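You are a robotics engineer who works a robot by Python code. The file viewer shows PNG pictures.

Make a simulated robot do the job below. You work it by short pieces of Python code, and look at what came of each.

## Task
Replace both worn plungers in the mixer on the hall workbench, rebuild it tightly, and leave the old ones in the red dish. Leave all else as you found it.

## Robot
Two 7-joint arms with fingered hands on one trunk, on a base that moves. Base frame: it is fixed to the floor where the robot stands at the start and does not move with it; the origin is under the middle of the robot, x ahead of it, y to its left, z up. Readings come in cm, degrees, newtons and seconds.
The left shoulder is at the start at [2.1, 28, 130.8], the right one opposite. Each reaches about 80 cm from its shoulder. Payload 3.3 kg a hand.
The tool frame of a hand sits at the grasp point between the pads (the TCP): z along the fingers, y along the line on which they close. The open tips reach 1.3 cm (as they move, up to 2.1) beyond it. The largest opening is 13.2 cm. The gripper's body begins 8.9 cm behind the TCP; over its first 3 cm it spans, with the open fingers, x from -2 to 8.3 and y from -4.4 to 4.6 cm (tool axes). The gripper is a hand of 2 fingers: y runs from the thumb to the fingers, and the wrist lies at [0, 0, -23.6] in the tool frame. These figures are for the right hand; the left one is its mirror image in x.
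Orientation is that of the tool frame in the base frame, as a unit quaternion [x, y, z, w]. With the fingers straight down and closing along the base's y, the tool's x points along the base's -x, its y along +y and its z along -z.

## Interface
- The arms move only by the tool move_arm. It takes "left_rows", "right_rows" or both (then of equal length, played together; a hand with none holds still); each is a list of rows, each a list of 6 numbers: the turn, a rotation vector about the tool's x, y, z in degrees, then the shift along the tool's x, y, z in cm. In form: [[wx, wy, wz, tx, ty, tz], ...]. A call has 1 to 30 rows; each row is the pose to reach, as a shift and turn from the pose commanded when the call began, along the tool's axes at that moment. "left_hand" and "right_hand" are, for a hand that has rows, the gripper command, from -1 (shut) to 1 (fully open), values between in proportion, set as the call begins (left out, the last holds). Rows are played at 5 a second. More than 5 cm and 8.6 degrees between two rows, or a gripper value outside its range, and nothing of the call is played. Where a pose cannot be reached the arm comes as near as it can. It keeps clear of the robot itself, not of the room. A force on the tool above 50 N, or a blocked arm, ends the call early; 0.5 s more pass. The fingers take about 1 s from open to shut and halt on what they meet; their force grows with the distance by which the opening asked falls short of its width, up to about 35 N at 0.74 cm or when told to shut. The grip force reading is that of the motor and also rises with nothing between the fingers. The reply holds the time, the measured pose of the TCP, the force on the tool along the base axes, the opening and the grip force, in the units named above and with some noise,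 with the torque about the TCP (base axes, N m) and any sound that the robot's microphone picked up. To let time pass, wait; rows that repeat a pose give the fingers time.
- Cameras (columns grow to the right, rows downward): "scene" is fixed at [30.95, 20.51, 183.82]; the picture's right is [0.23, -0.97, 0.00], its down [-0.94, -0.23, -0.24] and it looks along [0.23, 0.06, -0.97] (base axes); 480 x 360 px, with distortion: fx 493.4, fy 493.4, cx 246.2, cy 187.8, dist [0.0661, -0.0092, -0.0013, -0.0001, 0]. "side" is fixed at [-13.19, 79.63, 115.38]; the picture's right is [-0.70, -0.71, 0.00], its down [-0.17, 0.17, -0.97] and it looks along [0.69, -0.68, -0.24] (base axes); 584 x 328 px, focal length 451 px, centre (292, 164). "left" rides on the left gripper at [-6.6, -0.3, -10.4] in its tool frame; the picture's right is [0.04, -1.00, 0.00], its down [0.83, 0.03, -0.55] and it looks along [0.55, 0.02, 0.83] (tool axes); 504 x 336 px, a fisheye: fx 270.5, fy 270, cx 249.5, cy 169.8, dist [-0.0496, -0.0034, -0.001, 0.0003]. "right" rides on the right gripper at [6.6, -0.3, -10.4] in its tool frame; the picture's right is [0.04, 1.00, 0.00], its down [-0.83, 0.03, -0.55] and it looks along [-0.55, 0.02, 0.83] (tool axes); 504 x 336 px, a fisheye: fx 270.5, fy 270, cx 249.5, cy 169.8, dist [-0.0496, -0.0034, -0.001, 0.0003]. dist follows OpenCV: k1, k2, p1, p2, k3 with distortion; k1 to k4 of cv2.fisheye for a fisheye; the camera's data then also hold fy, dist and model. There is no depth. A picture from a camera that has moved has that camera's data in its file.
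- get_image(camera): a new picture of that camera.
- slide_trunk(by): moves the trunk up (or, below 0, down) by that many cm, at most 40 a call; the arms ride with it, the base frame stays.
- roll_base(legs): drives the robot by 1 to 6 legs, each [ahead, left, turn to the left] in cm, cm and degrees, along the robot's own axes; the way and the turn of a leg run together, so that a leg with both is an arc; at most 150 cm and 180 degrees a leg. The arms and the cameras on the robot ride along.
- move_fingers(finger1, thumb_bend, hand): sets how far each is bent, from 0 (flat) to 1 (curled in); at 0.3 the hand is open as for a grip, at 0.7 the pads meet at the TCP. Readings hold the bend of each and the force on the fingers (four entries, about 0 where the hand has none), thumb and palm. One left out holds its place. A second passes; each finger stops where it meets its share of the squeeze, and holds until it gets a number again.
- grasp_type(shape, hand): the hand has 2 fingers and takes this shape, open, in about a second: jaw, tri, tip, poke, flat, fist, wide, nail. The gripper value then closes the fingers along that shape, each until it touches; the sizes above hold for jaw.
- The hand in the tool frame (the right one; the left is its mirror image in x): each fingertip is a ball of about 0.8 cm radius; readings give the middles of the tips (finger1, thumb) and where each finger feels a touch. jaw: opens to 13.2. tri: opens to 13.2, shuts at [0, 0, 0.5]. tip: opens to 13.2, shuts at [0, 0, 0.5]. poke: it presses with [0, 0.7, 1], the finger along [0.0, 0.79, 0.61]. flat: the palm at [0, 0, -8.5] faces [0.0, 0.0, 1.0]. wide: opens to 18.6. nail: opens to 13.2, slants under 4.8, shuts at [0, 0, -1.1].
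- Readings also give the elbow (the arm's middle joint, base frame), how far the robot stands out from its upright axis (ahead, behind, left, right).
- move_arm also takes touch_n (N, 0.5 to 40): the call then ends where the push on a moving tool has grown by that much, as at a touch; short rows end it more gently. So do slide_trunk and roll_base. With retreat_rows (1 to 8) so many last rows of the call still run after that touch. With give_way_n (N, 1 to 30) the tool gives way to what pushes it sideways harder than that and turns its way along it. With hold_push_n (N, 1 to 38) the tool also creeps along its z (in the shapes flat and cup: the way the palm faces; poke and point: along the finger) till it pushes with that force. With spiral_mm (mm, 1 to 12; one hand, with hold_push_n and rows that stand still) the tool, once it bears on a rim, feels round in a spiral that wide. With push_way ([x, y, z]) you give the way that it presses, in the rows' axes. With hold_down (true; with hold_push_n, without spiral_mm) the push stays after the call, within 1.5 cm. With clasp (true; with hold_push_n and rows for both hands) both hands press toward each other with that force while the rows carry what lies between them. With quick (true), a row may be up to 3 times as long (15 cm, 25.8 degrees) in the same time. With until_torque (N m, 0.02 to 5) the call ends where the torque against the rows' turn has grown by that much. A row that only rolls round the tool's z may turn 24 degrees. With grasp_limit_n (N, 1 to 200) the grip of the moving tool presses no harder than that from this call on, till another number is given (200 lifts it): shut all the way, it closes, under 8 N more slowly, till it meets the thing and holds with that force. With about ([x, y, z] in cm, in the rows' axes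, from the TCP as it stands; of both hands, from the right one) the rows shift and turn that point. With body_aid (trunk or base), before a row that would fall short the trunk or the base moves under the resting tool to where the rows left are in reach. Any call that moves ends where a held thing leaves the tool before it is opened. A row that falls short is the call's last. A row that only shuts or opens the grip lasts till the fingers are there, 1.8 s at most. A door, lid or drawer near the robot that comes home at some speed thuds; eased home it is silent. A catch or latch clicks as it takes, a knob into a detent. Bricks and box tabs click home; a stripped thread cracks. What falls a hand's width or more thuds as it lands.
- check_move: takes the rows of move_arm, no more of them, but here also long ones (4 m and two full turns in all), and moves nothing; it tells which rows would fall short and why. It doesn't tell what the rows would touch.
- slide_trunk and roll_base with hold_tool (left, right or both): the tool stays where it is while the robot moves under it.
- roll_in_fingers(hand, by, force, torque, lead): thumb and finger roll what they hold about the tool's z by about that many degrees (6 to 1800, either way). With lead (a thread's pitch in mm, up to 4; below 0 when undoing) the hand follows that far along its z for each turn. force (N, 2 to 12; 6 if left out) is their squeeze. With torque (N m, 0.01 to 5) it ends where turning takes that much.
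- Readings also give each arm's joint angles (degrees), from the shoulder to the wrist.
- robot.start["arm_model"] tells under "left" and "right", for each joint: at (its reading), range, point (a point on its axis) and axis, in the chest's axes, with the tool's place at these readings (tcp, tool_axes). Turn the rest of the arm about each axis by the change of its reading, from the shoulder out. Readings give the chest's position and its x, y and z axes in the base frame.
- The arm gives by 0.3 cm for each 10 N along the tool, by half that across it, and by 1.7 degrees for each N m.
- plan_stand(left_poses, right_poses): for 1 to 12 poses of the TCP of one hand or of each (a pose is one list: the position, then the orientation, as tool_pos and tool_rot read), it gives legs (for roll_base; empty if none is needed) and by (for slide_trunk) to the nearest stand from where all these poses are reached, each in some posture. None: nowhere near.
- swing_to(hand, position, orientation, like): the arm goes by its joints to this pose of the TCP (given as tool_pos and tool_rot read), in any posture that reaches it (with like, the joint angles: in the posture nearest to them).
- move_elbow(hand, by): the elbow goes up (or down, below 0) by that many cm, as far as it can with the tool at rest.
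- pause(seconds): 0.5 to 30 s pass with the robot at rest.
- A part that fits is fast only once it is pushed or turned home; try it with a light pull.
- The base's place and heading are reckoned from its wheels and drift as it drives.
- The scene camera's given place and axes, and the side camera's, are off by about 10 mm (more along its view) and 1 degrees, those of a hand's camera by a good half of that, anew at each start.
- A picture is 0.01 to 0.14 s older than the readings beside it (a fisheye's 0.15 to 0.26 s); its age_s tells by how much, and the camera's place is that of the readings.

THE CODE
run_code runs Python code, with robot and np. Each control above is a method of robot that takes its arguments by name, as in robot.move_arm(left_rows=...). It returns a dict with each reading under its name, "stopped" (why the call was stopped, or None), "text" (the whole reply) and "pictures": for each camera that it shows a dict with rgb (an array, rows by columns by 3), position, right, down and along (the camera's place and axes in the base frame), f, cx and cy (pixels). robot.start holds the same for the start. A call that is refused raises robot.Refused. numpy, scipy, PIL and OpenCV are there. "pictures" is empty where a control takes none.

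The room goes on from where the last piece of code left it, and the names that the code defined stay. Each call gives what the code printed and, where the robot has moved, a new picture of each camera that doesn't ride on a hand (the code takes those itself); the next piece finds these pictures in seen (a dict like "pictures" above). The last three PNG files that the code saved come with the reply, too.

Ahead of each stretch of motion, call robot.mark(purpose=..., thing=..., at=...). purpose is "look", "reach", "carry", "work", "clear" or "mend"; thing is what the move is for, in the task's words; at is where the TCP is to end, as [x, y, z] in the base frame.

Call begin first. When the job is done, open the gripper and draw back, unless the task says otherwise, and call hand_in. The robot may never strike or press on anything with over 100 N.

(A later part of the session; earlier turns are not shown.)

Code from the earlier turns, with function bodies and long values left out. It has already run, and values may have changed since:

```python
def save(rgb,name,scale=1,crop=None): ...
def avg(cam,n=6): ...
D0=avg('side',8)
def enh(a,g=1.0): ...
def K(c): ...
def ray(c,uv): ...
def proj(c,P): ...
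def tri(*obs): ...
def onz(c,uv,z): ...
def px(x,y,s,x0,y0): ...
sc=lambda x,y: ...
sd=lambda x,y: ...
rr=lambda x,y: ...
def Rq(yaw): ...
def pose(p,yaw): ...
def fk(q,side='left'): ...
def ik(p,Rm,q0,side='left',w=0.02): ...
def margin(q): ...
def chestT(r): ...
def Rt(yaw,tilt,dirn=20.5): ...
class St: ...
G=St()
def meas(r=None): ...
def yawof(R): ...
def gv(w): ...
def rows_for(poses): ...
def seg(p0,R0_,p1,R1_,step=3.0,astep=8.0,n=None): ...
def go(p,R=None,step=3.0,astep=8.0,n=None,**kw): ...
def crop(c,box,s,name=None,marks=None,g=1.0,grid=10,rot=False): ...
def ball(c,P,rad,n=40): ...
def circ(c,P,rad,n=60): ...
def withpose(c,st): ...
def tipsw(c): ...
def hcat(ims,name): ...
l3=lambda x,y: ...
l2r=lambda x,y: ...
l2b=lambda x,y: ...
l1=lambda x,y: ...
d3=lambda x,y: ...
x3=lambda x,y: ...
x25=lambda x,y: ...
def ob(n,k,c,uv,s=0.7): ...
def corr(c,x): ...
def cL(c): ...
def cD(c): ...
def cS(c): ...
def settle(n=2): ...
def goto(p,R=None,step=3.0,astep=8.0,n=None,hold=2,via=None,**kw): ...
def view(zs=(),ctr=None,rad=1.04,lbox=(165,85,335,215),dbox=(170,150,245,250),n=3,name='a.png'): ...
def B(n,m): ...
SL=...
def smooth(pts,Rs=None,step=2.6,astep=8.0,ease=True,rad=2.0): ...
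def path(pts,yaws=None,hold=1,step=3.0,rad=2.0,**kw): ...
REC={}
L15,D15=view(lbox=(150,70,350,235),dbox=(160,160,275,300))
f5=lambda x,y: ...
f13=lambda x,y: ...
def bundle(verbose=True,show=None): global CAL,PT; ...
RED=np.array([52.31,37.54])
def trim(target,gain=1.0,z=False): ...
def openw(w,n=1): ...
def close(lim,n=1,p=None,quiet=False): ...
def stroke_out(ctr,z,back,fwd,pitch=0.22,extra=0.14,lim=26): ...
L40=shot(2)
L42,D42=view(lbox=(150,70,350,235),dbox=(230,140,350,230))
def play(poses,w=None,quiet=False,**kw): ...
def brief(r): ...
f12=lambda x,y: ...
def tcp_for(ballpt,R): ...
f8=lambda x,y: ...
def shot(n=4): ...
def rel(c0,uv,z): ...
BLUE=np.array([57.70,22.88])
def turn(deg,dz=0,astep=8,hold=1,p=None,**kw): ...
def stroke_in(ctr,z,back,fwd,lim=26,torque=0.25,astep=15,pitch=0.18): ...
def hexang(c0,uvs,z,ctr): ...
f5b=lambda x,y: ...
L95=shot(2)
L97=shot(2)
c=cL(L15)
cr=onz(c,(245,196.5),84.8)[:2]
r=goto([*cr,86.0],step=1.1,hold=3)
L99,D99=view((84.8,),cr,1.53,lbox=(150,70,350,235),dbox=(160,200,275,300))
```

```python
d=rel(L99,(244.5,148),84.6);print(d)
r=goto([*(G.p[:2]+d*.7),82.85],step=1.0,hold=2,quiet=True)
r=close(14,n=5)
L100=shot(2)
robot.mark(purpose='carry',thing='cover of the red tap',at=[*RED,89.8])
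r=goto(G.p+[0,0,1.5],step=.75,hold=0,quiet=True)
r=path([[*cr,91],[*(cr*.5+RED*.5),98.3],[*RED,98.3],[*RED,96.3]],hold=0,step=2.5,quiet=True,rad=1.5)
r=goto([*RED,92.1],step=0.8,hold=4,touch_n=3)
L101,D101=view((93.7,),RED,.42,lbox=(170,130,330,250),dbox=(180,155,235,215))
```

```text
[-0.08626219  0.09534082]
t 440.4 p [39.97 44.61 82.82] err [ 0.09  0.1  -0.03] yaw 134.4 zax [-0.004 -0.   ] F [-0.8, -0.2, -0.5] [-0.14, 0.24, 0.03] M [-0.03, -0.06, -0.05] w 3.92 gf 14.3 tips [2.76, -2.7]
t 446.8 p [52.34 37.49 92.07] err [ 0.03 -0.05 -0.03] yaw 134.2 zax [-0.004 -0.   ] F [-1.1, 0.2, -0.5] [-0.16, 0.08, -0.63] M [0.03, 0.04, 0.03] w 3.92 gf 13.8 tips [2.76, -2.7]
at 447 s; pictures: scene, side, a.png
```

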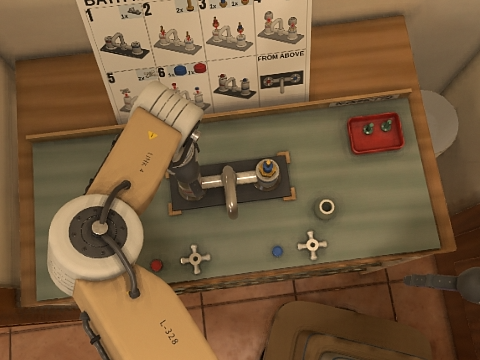

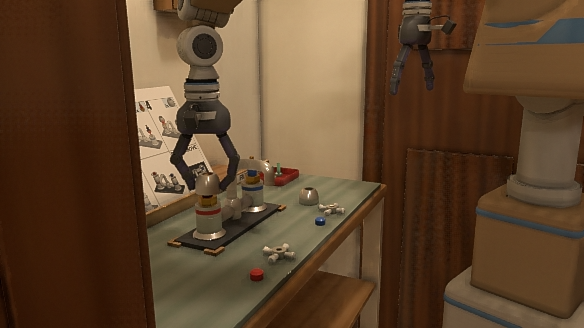

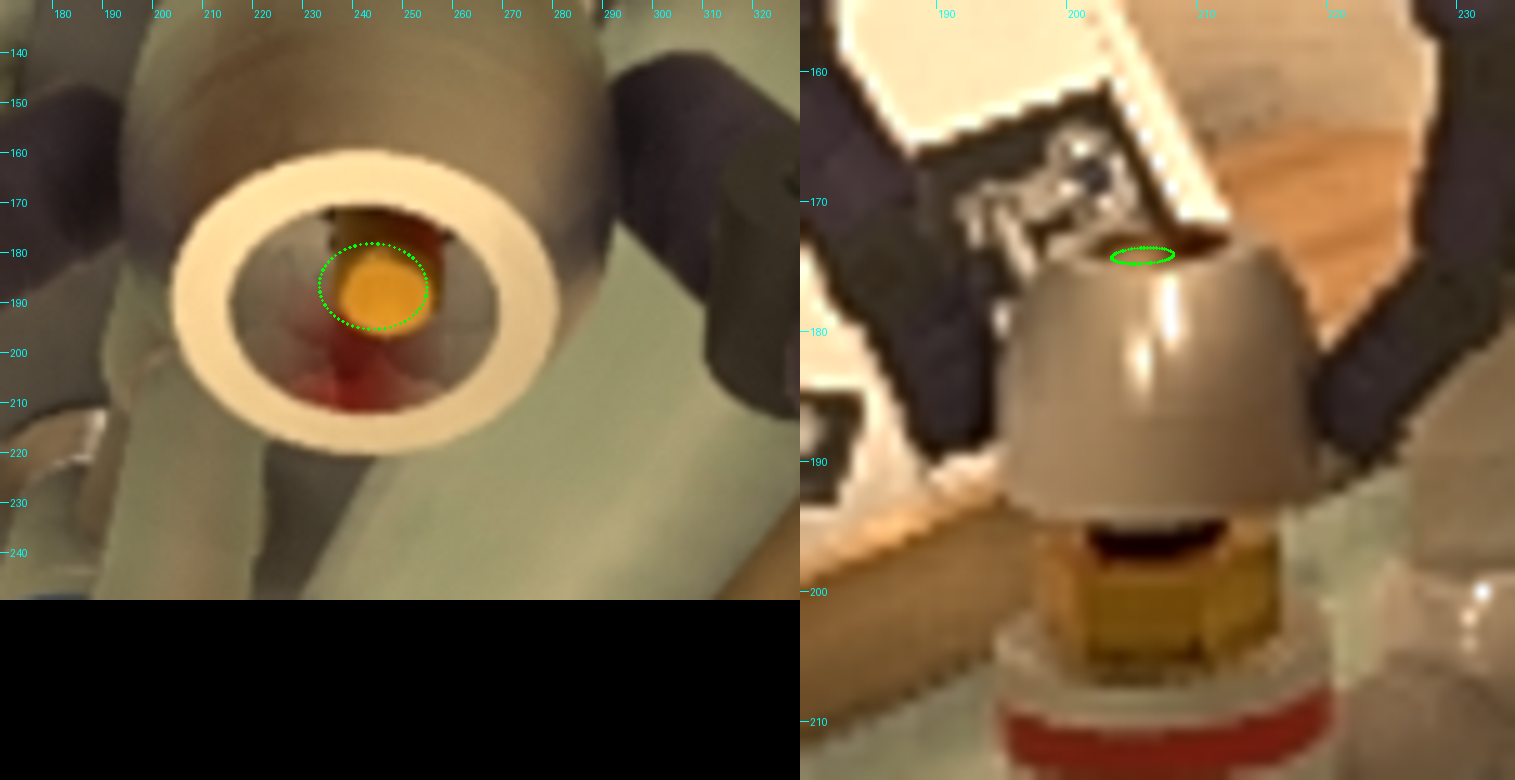

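```python
c=cL(L101);d=np.r_[(onz(c,(246.3,188),93.7)-onz(c,(242.5,191.6),93.82))[:2],0];print(d)
r=goto(G.p+d+[0,0,-2.7],via=[(G.p+d+[0,0,-.15],None,.3)],step=0.2,hold=0,touch_n=3)
L102,D102=view(lbox=(170,130,330,250),dbox=(180,155,235,215))
```

```text
[0.06 0.16 0.  ]
t 450.0 p [52.28 37.52 89.86] err [-0.09 -0.18  0.  ] yaw 134.2 zax [-0.004 -0.   ] F [-0.9, 0.8, 1.1]  M [0.0, 0.03, -0.01] w 3.92 gf 14.0 tips [2.76, -2.7]
   >> stopped in row 13 (left hand): the force on the tool changed by as much as was asked; the commanded pose now lies on the row's line, as far along as the tool got
at 450 s; pictures: scene, side, a.png
```

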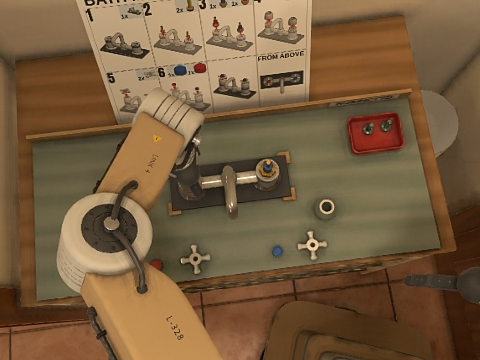

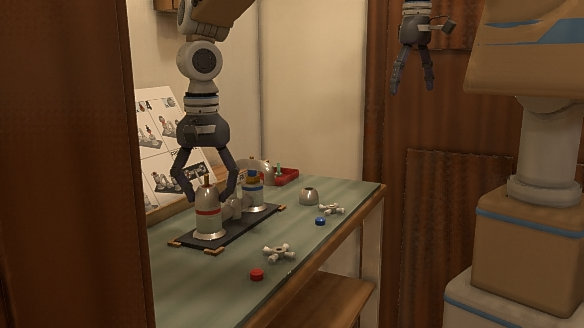

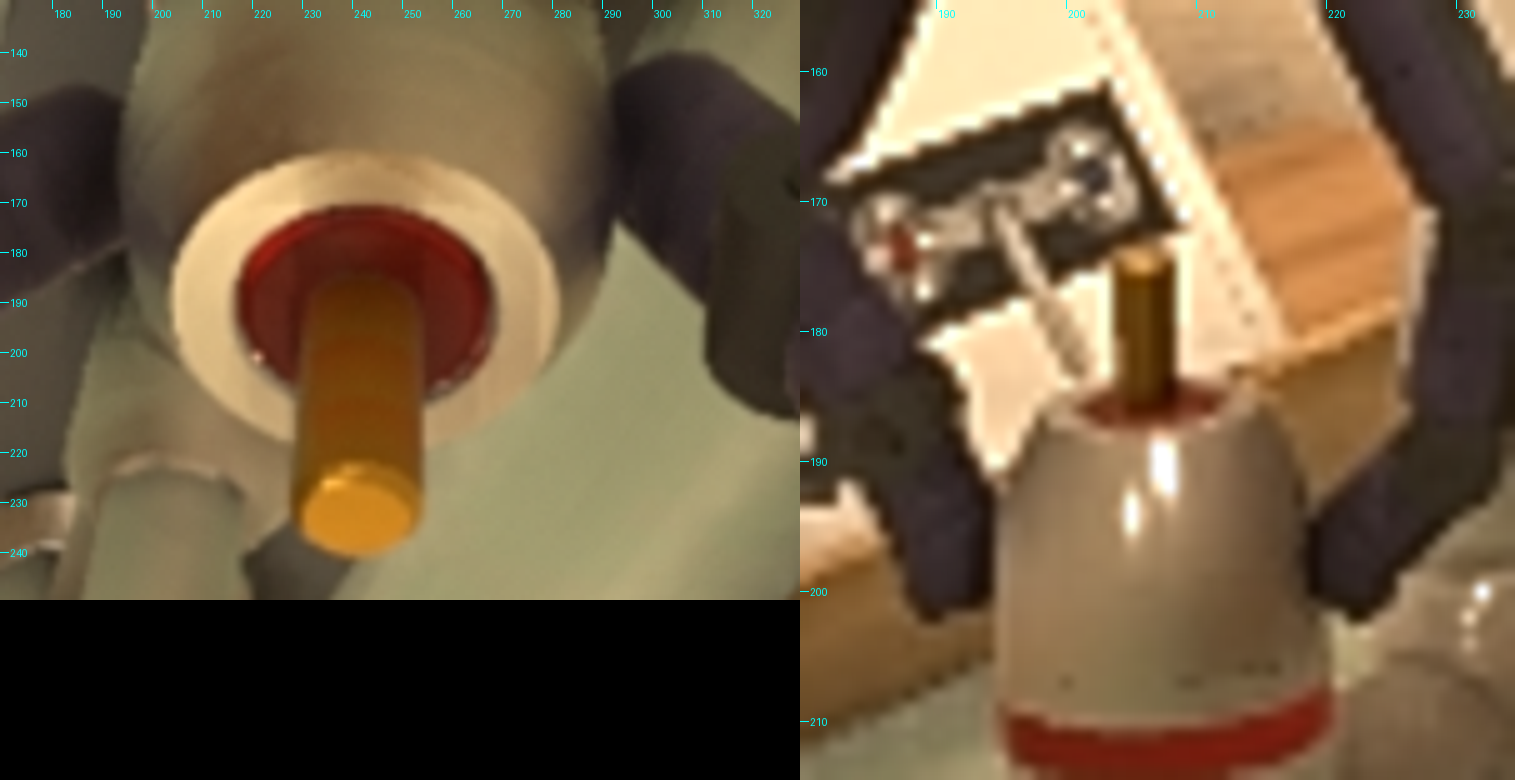

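```python
robot.mark(purpose='clear',thing='cover of the red tap',at=[*RED,97])
openw(6.0)
cb=onz(cL(L42),(243,196.5),84.6)[:2];print(cb,REC['bshr'])
robot.mark(purpose='reach',thing='cover of the blue tap',at=[*cb,82.85])
r=path([[*RED,98.3],[*(RED*.15+cb*.85),98],[*cb,93],[*cb,89.5]],hold=0,step=2.8,quiet=True)
r=goto([*cb,86.0],step=1.1,hold=3)
L103,D103=view((84.6,),cb,1.53,lbox=(150,70,350,235),dbox=(180,140,340,240))
```

```text
[53.75  9.53] [53.75  9.73 82.59]
t 456.4 p [53.27  9.31 86.04] err [-0.48 -0.22  0.04] yaw 134.4 zax [-0.004 -0.   ] F [0.2, 0.1, -0.1] [0.03, -0.02, -0.03] M [-0.05, 0.02, -0.02] w 6.03 gf 0.0 tips [3.79, -3.88]
at 456 s; pictures: scene, side
```

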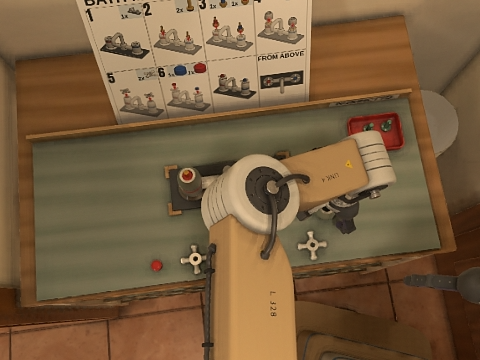

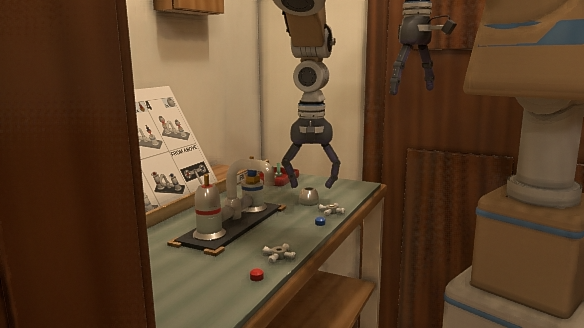

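```python
G.p=G.p+[-0.42,-0.17,0.0];G.R=meas()[1]
L103,D103=view((84.6,),cb,1.53,lbox=(150,70,350,235),dbox=(270,150,350,230),name='c.png')
```

```text
at 456 s; pictures: c.png
```

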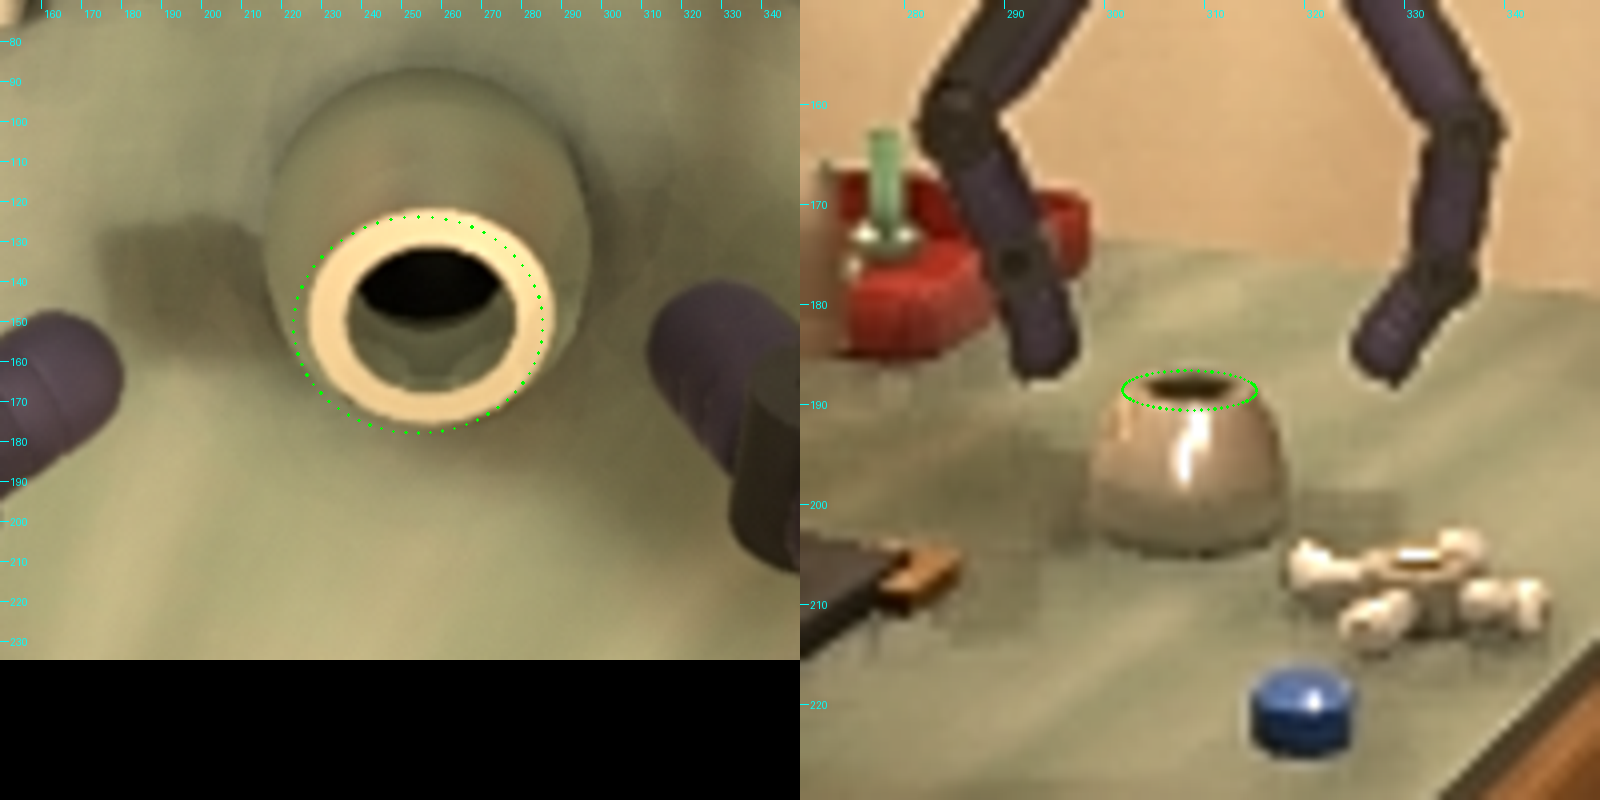

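```python
d=rel(L103,(257.6,149.5),84.6)+0.06*G.R.apply([0,1,0])[:2];print(d)
r=goto([*(G.p[:2]+d),82.85],via=[([*(G.p[:2]+d),85.0],None,1.2)],step=1.0,hold=2,quiet=True)
r=close(14,n=5)
L104=shot(2)
robot.mark(purpose='carry',thing='cover of the blue tap',at=[*BLUE,89.8])
r=goto(G.p+[0,0,1.5],step=.75,hold=0,quiet=True)
r=path([[*cb,91],[*(cb*.5+BLUE*.5),98.3],[*BLUE,98.3],[*BLUE,96.3]],[G.R,Rq(135),Rq(135),Rq(135)],hold=0,step=2.5,quiet=True,rad=1.5)
r=goto([*BLUE,92.1],step=0.8,hold=4,touch_n=3)
L105,D105=view((93.7,),BLUE,.42,lbox=(170,130,330,250),dbox=(225,140,280,195),name='d.png')
```

```text
[0.45333688 0.3983948 ]
t 460.1 p [54.    9.78 82.92] err [0.22 0.02 0.07] yaw 134.4 zax [-0.004 -0.   ] F [0.2, 0.4, -0.1] [0.02, 0.1, -0.04] M [-0.01, -0.03, 0.01] w 3.96 gf 13.7 tips [2.76, -2.73]
t 466.4 p [57.89 23.   92.2 ] err [0.19 0.12 0.1 ] yaw 134.7 zax [ 0.004 -0.002] F [0.2, 0.7, -0.5] [-0.22, -0.18, -0.44] M [0.01, -0.01, 0.0] w 3.96 gf 14.2 tips [2.76, -2.73]
at 466 s; pictures: scene, side, d.png
```

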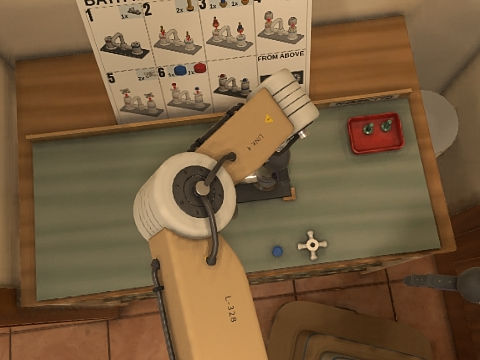

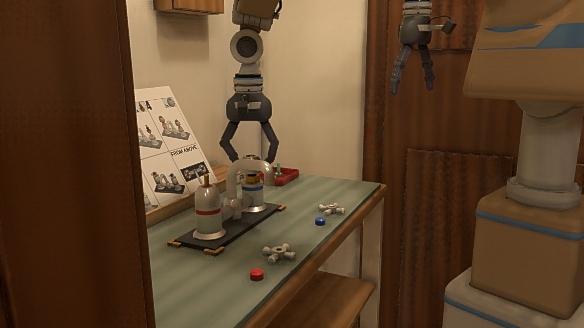

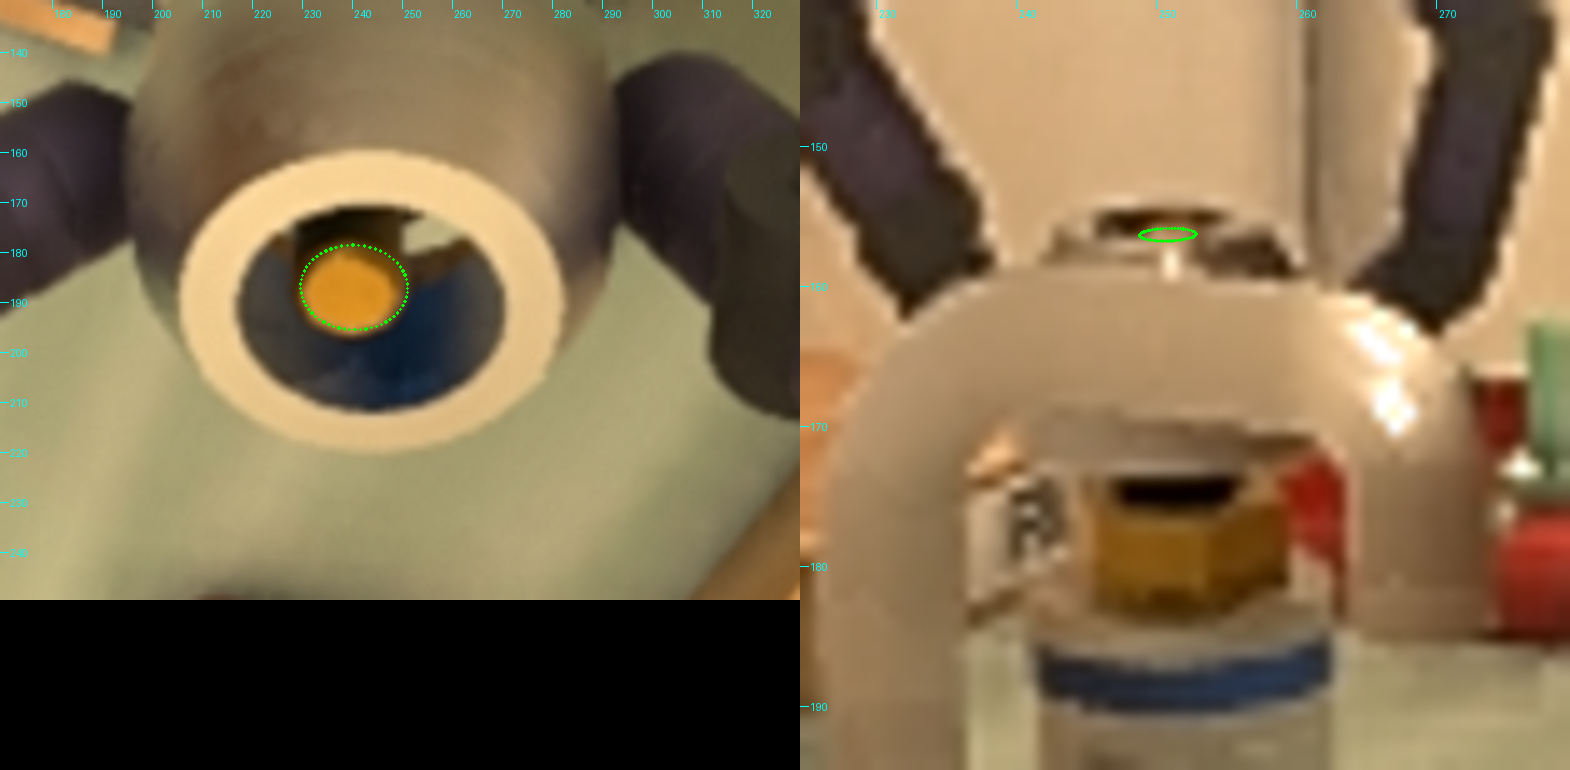

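```python
import inspect
L106,D106=view(lbox=(195,140,295,230),dbox=(225,130,290,200))
print(L106['tbest'],L105['tbest'])
```

```text
[57.76798765 22.93333668 92.11100864] [57.76798765 22.93333668 92.11100864]
at 466 s; pictures: a.png
```

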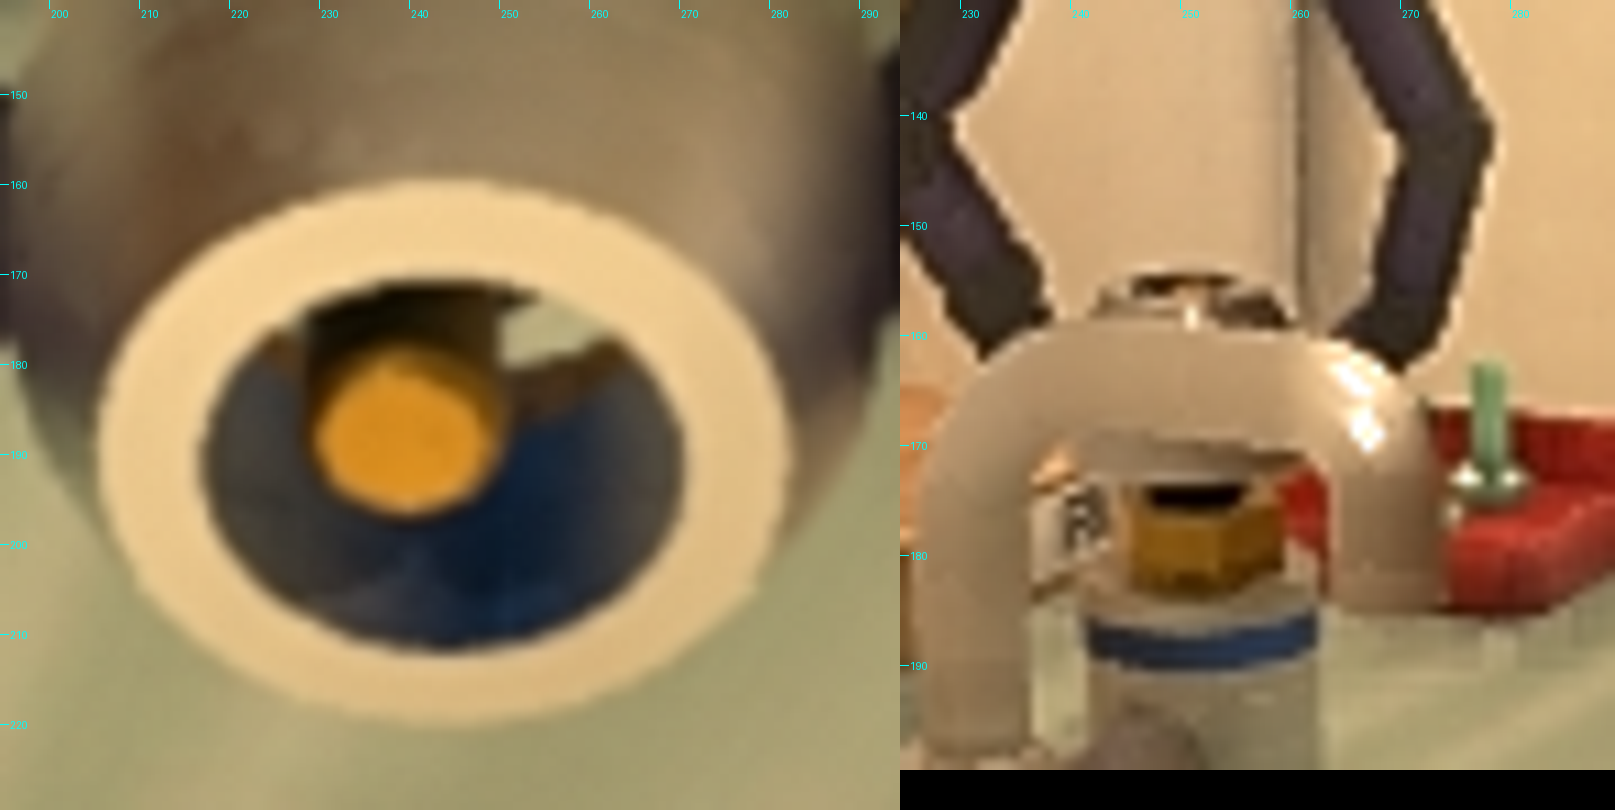

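```python
c=cL(L105);d=np.r_[(onz(c,(239.3,187.7),93.7)-onz(c,(244,191.5),93.82))[:2],0];print(d)
robot.mark(purpose="carry",thing="cover of the blue tap",at=[*(G.p+d)[:2],89.85])
r=goto(G.p+d+[0,0,-2.7],via=[(G.p+d+[0,0,-.15],None,.3)],step=0.2,hold=0,touch_n=3)
L107,D107=view(lbox=(175,110,315,230),dbox=(225,130,290,200))
```

```text
[-0.2  -0.05  0.  ]
t 469.6 p [57.7  22.87 89.79] err [0.2  0.04 0.  ] yaw 134.7 zax [0.004 0.   ] F [0.2, 2.3, 1.0]  M [-0.01, -0.01, 0.0] w 3.96 gf 14.0 tips [2.72, -2.73]
   >> stopped in row 13 (left hand): the force on the tool changed by as much as was asked; the commanded pose now lies on the row's line, as far along as the tool got
at 470 s; pictures: scene, side, a.png
```

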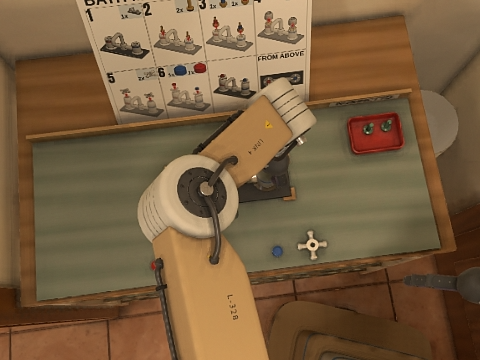

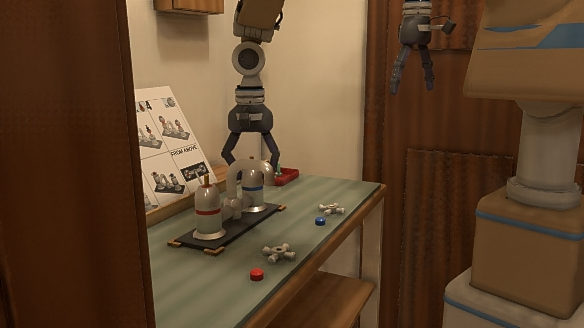

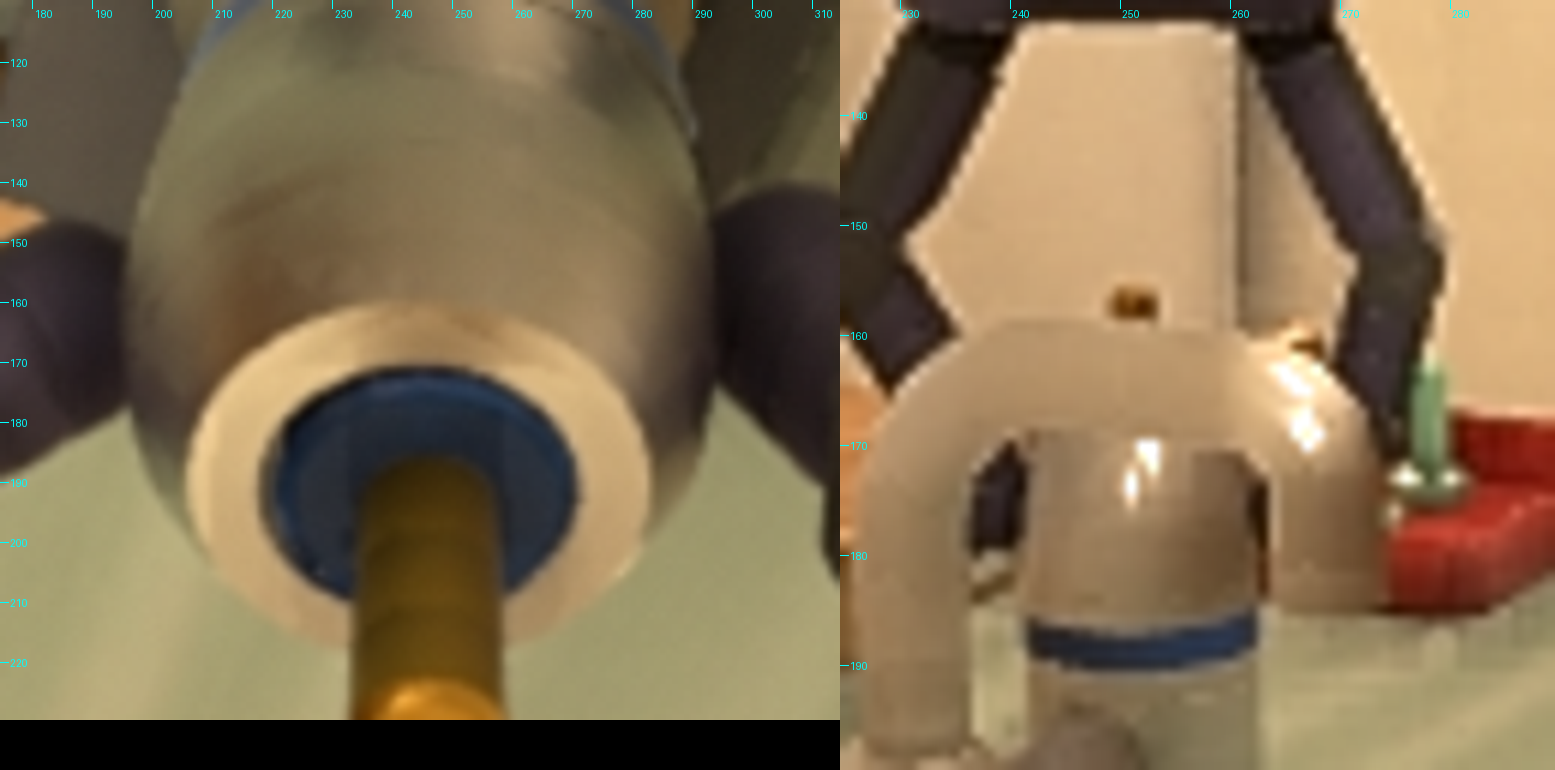

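```python
print(REC); print(SL)
hcat([crop(cD(D0),(180,140,290,230),8,None,[],g=1.4),crop(cD(D107),(180,140,290,230),8,None,[],g=1.4)],'b.png')
hcat([crop(cL(L40),(145,70,345,250),5,None,[],g=1.2)],'c.png')
print(L40['cp'],L40['tp'],L40['tbest'])
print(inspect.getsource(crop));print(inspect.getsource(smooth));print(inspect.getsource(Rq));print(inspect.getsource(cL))
```

```text
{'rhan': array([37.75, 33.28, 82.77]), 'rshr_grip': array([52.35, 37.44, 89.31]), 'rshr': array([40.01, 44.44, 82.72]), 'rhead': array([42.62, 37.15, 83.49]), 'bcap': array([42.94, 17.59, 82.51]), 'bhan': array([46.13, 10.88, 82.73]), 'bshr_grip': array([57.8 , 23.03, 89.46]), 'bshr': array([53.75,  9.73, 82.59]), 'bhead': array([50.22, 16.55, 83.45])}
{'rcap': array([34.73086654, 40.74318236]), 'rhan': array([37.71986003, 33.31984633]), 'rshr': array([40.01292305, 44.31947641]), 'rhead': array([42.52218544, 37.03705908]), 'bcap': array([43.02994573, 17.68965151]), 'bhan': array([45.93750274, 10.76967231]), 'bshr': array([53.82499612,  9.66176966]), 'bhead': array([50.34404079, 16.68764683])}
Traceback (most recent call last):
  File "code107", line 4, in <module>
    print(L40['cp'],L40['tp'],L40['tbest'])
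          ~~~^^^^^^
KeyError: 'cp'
at 470 s; pictures: b.png, c.png
```

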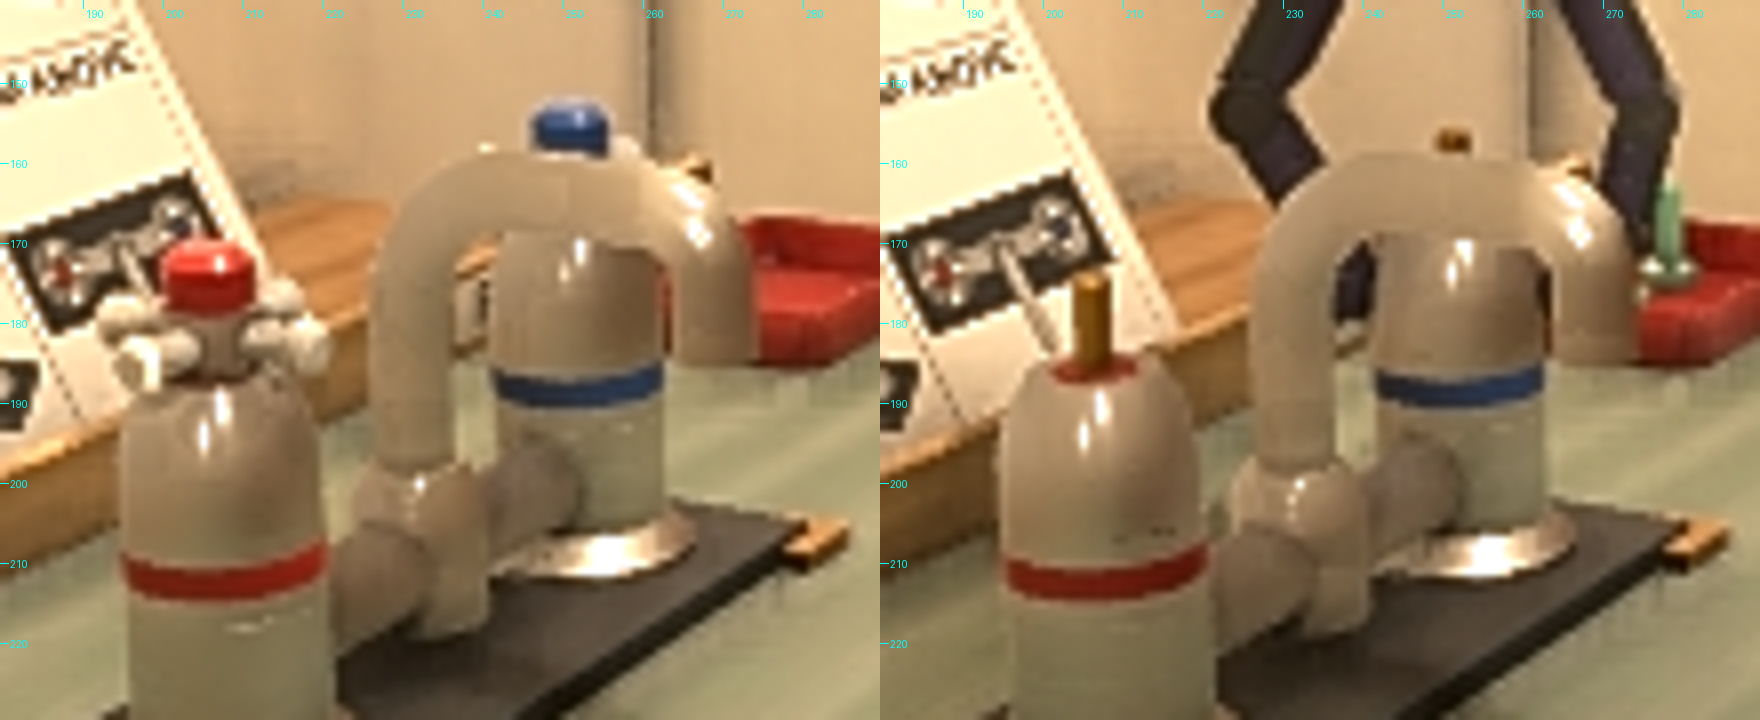

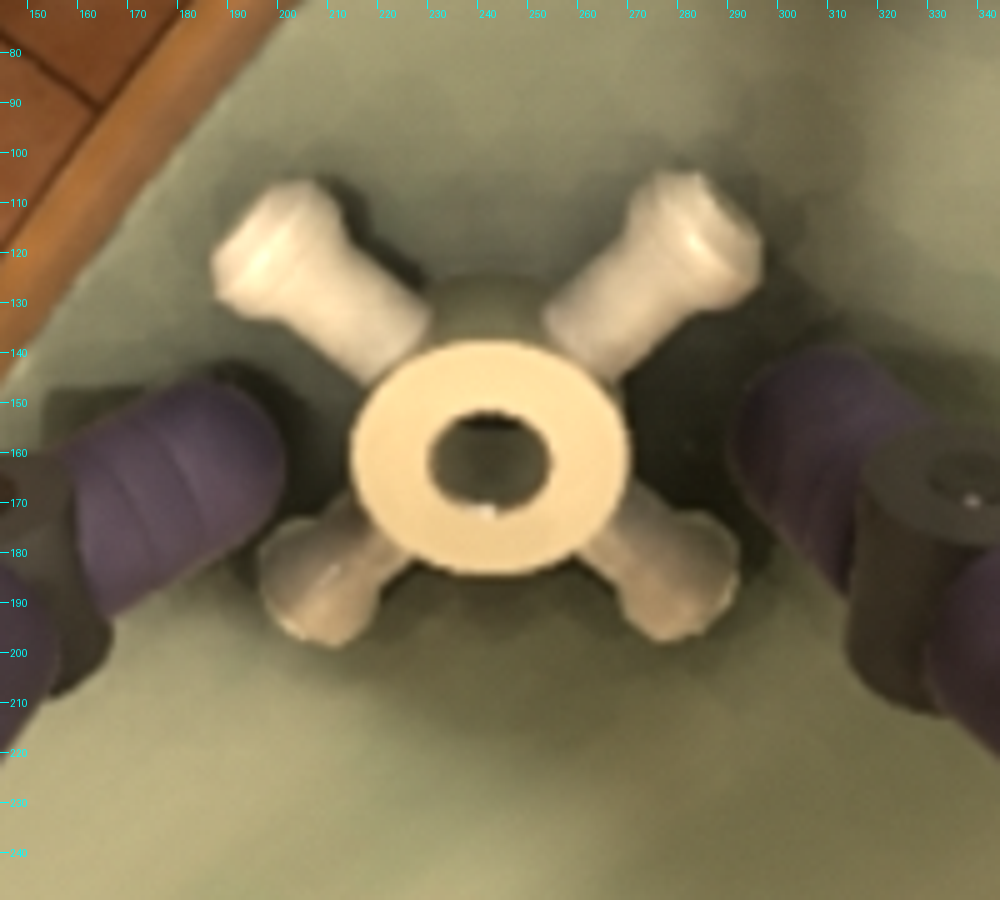

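```python
robot.mark(purpose="clear",thing="cover of the blue tap",at=[57.7,22.88,97])
openw(5.6,n=2)
G.p=G.p+[0.18,0.06,0]
r=goto([57.7,22.88,94.6],step=2.0,hold=0)
robot.mark(purpose="reach",thing="handle of the blue tap",at=[46.08,10.85,82.75])
r=path([[57.7,22.88,97.5],[48.5,13.4,95],[46.08,10.85,89],[46.08,10.85,86.3]],[137,152,155.5,155.5],hold=3,step=2.8,rad=2.5,w=4.1)
L108,D108=view(lbox=(145,60,345,220),dbox=(300,170,360,230))
print(G.p,L108['tbest'],L108['tp'])
```

```text
t 471.7 p [57.55 22.7  94.67] err [-0.15 -0.18  0.07] yaw 134.7 zax [ 0.006 -0.002] F [0.4, 1.4, 0.2]  M [0.0, -0.02, 0.01] w 5.65 gf 0.1 tips [3.63, -3.65]
t 474.6 p [45.83 10.78 86.39] err [-0.25 -0.07  0.09] yaw 155.3 zax [0.005 0.005] F [0.1, 1.0, 0.1] [0.14, 0.07, -0.19] M [-0.01, -0.01, -0.01] w 4.02 gf 0.0 tips [2.89, -2.91]
[46.08 10.85 86.3 ] [45.93631846 10.78054126 86.3538452 ] [45.83 10.78 86.39]
at 475 s; pictures: scene, side, a.png
```

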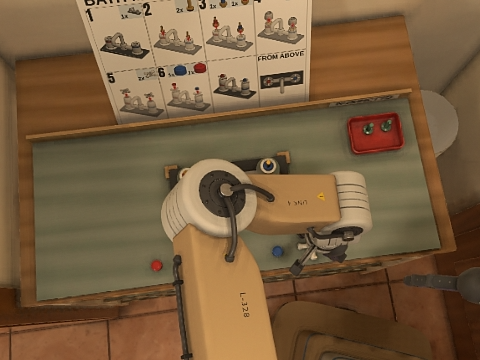

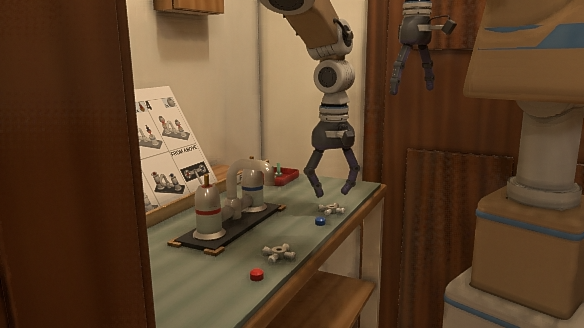

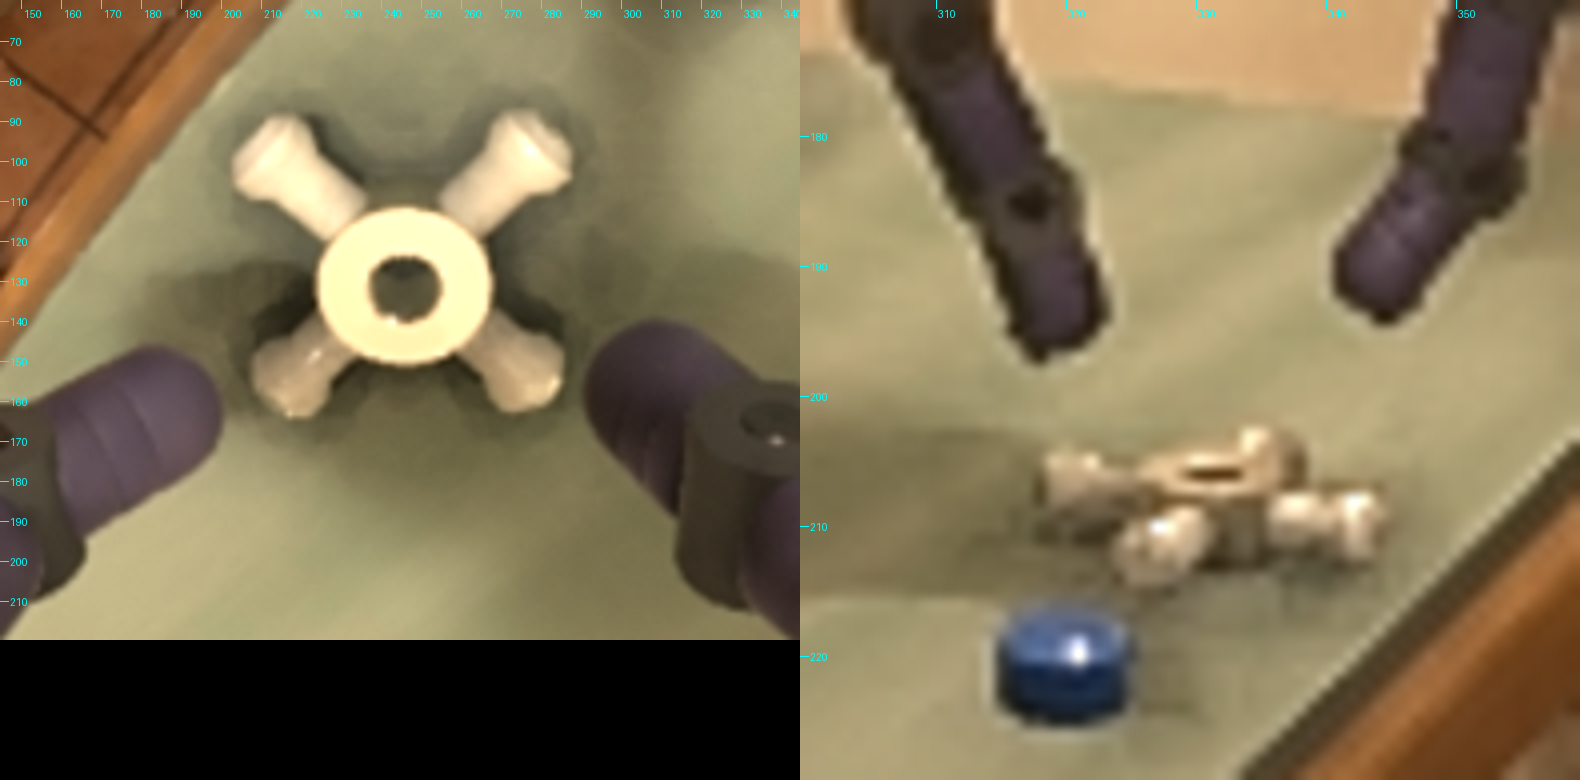

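```python
d=rel(L108,(245.8,131.5),82.6);print(d)
# reference: hub centred in the grip shows at (245.5,168) with TCP about 0.1 above the hub top
c=cL(L108);print(rel(L108,(245.5,168),L108['tbest'][2]-0.1), rel(L108,(245.5,165),L108['tbest'][2]-0.1))
print(L108['tR'].apply([1,0,0]),L108['tR'].apply([0,1,0]))
```

```text
[ 0.11368154 -0.00054126]
[ 0.17368154 -0.03054126] [0.03368154 0.04945874]
[ 0.90843095 -0.41802671  0.00262311] [-0.41800272 -0.90842095 -0.00671573]
at 475 s; pictures: none, as the robot has not moved
```

```python
tp=np.r_[G.p[:2]+d,82.72]
r=goto(tp,via=[([*tp[:2],83.6],None,1.0)],step=0.4,hold=2)
r=close(14,n=5)
L109,D109=view(lbox=(165,90,325,220),dbox=(300,170,360,230))
```

```text
t 476.3 p [46.11 10.77 82.7 ] err [-0.08 -0.08 -0.02] yaw 155.3 zax [0.003 0.005] F [0.8, -0.1, 0.4] [-0.07, 0.3, -0.26] M [-0.02, 0.02, 0.03] w 4.02 gf 0.1 tips [2.89, -2.91]
t 478.5 p [46.11 10.78 82.69] err [-0.08 -0.07 -0.03] yaw 155.3 zax [0.003 0.005] F [0.5, -1.1, 0.3] [0.12, 0.03, 0.22] M [0.01, 0.02, 0.02] w 2.03 gf 6.1 tips [1.82, -1.59]
at 479 s; pictures: scene, side, a.png
```

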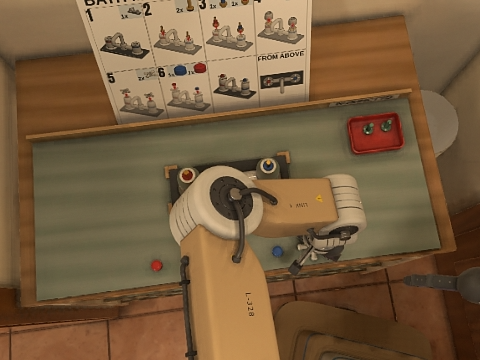

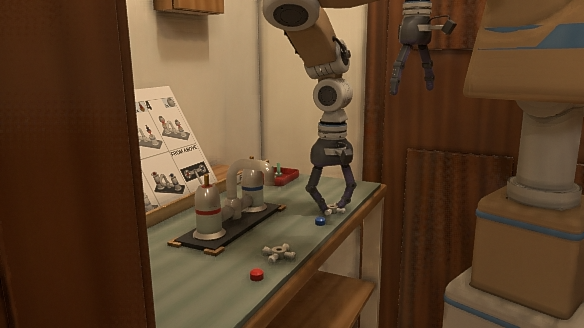

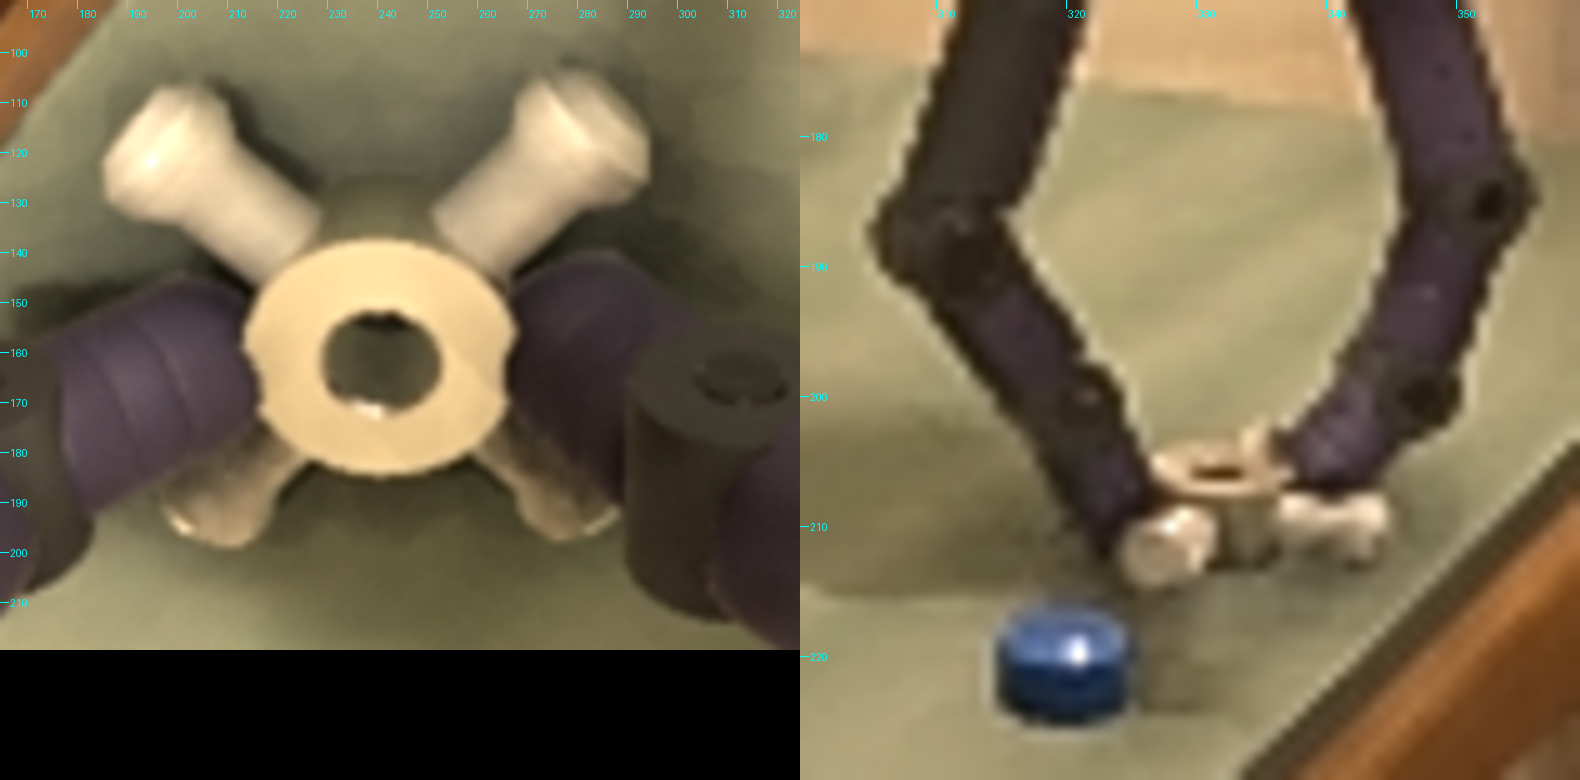

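```python
robot.mark(purpose="carry",thing="handle of the blue tap",at=[57.7,22.88,93.0])
r=path([[*G.p[:2],87],[49,14,97],[57.75,22.9,98.5],[57.75,22.9,95.8]],None,hold=3,step=2.6,rad=2.5)
L110,D110=view(zs=[93.7],ctr=BLUE,rad=0.42,lbox=(185,100,305,210),dbox=(225,125,285,185))
print(G.p,L110['tbest'],L110['tp'])
```

```text
t 482.0 p [57.66 22.97 96.01] err [-0.09  0.07  0.21] yaw 155.4 zax [0.005 0.003] F [0.4, -0.6, -1.0] [-0.25, -0.21, -0.48] M [0.01, 0.0, -0.01] w 1.84 gf 6.5 tips [1.82, -1.54]
[57.75 22.9  95.8 ] [57.65919072 22.91580396 95.90470316] [57.66 22.97 96.01]
at 482 s; pictures: scene, side, a.png
```

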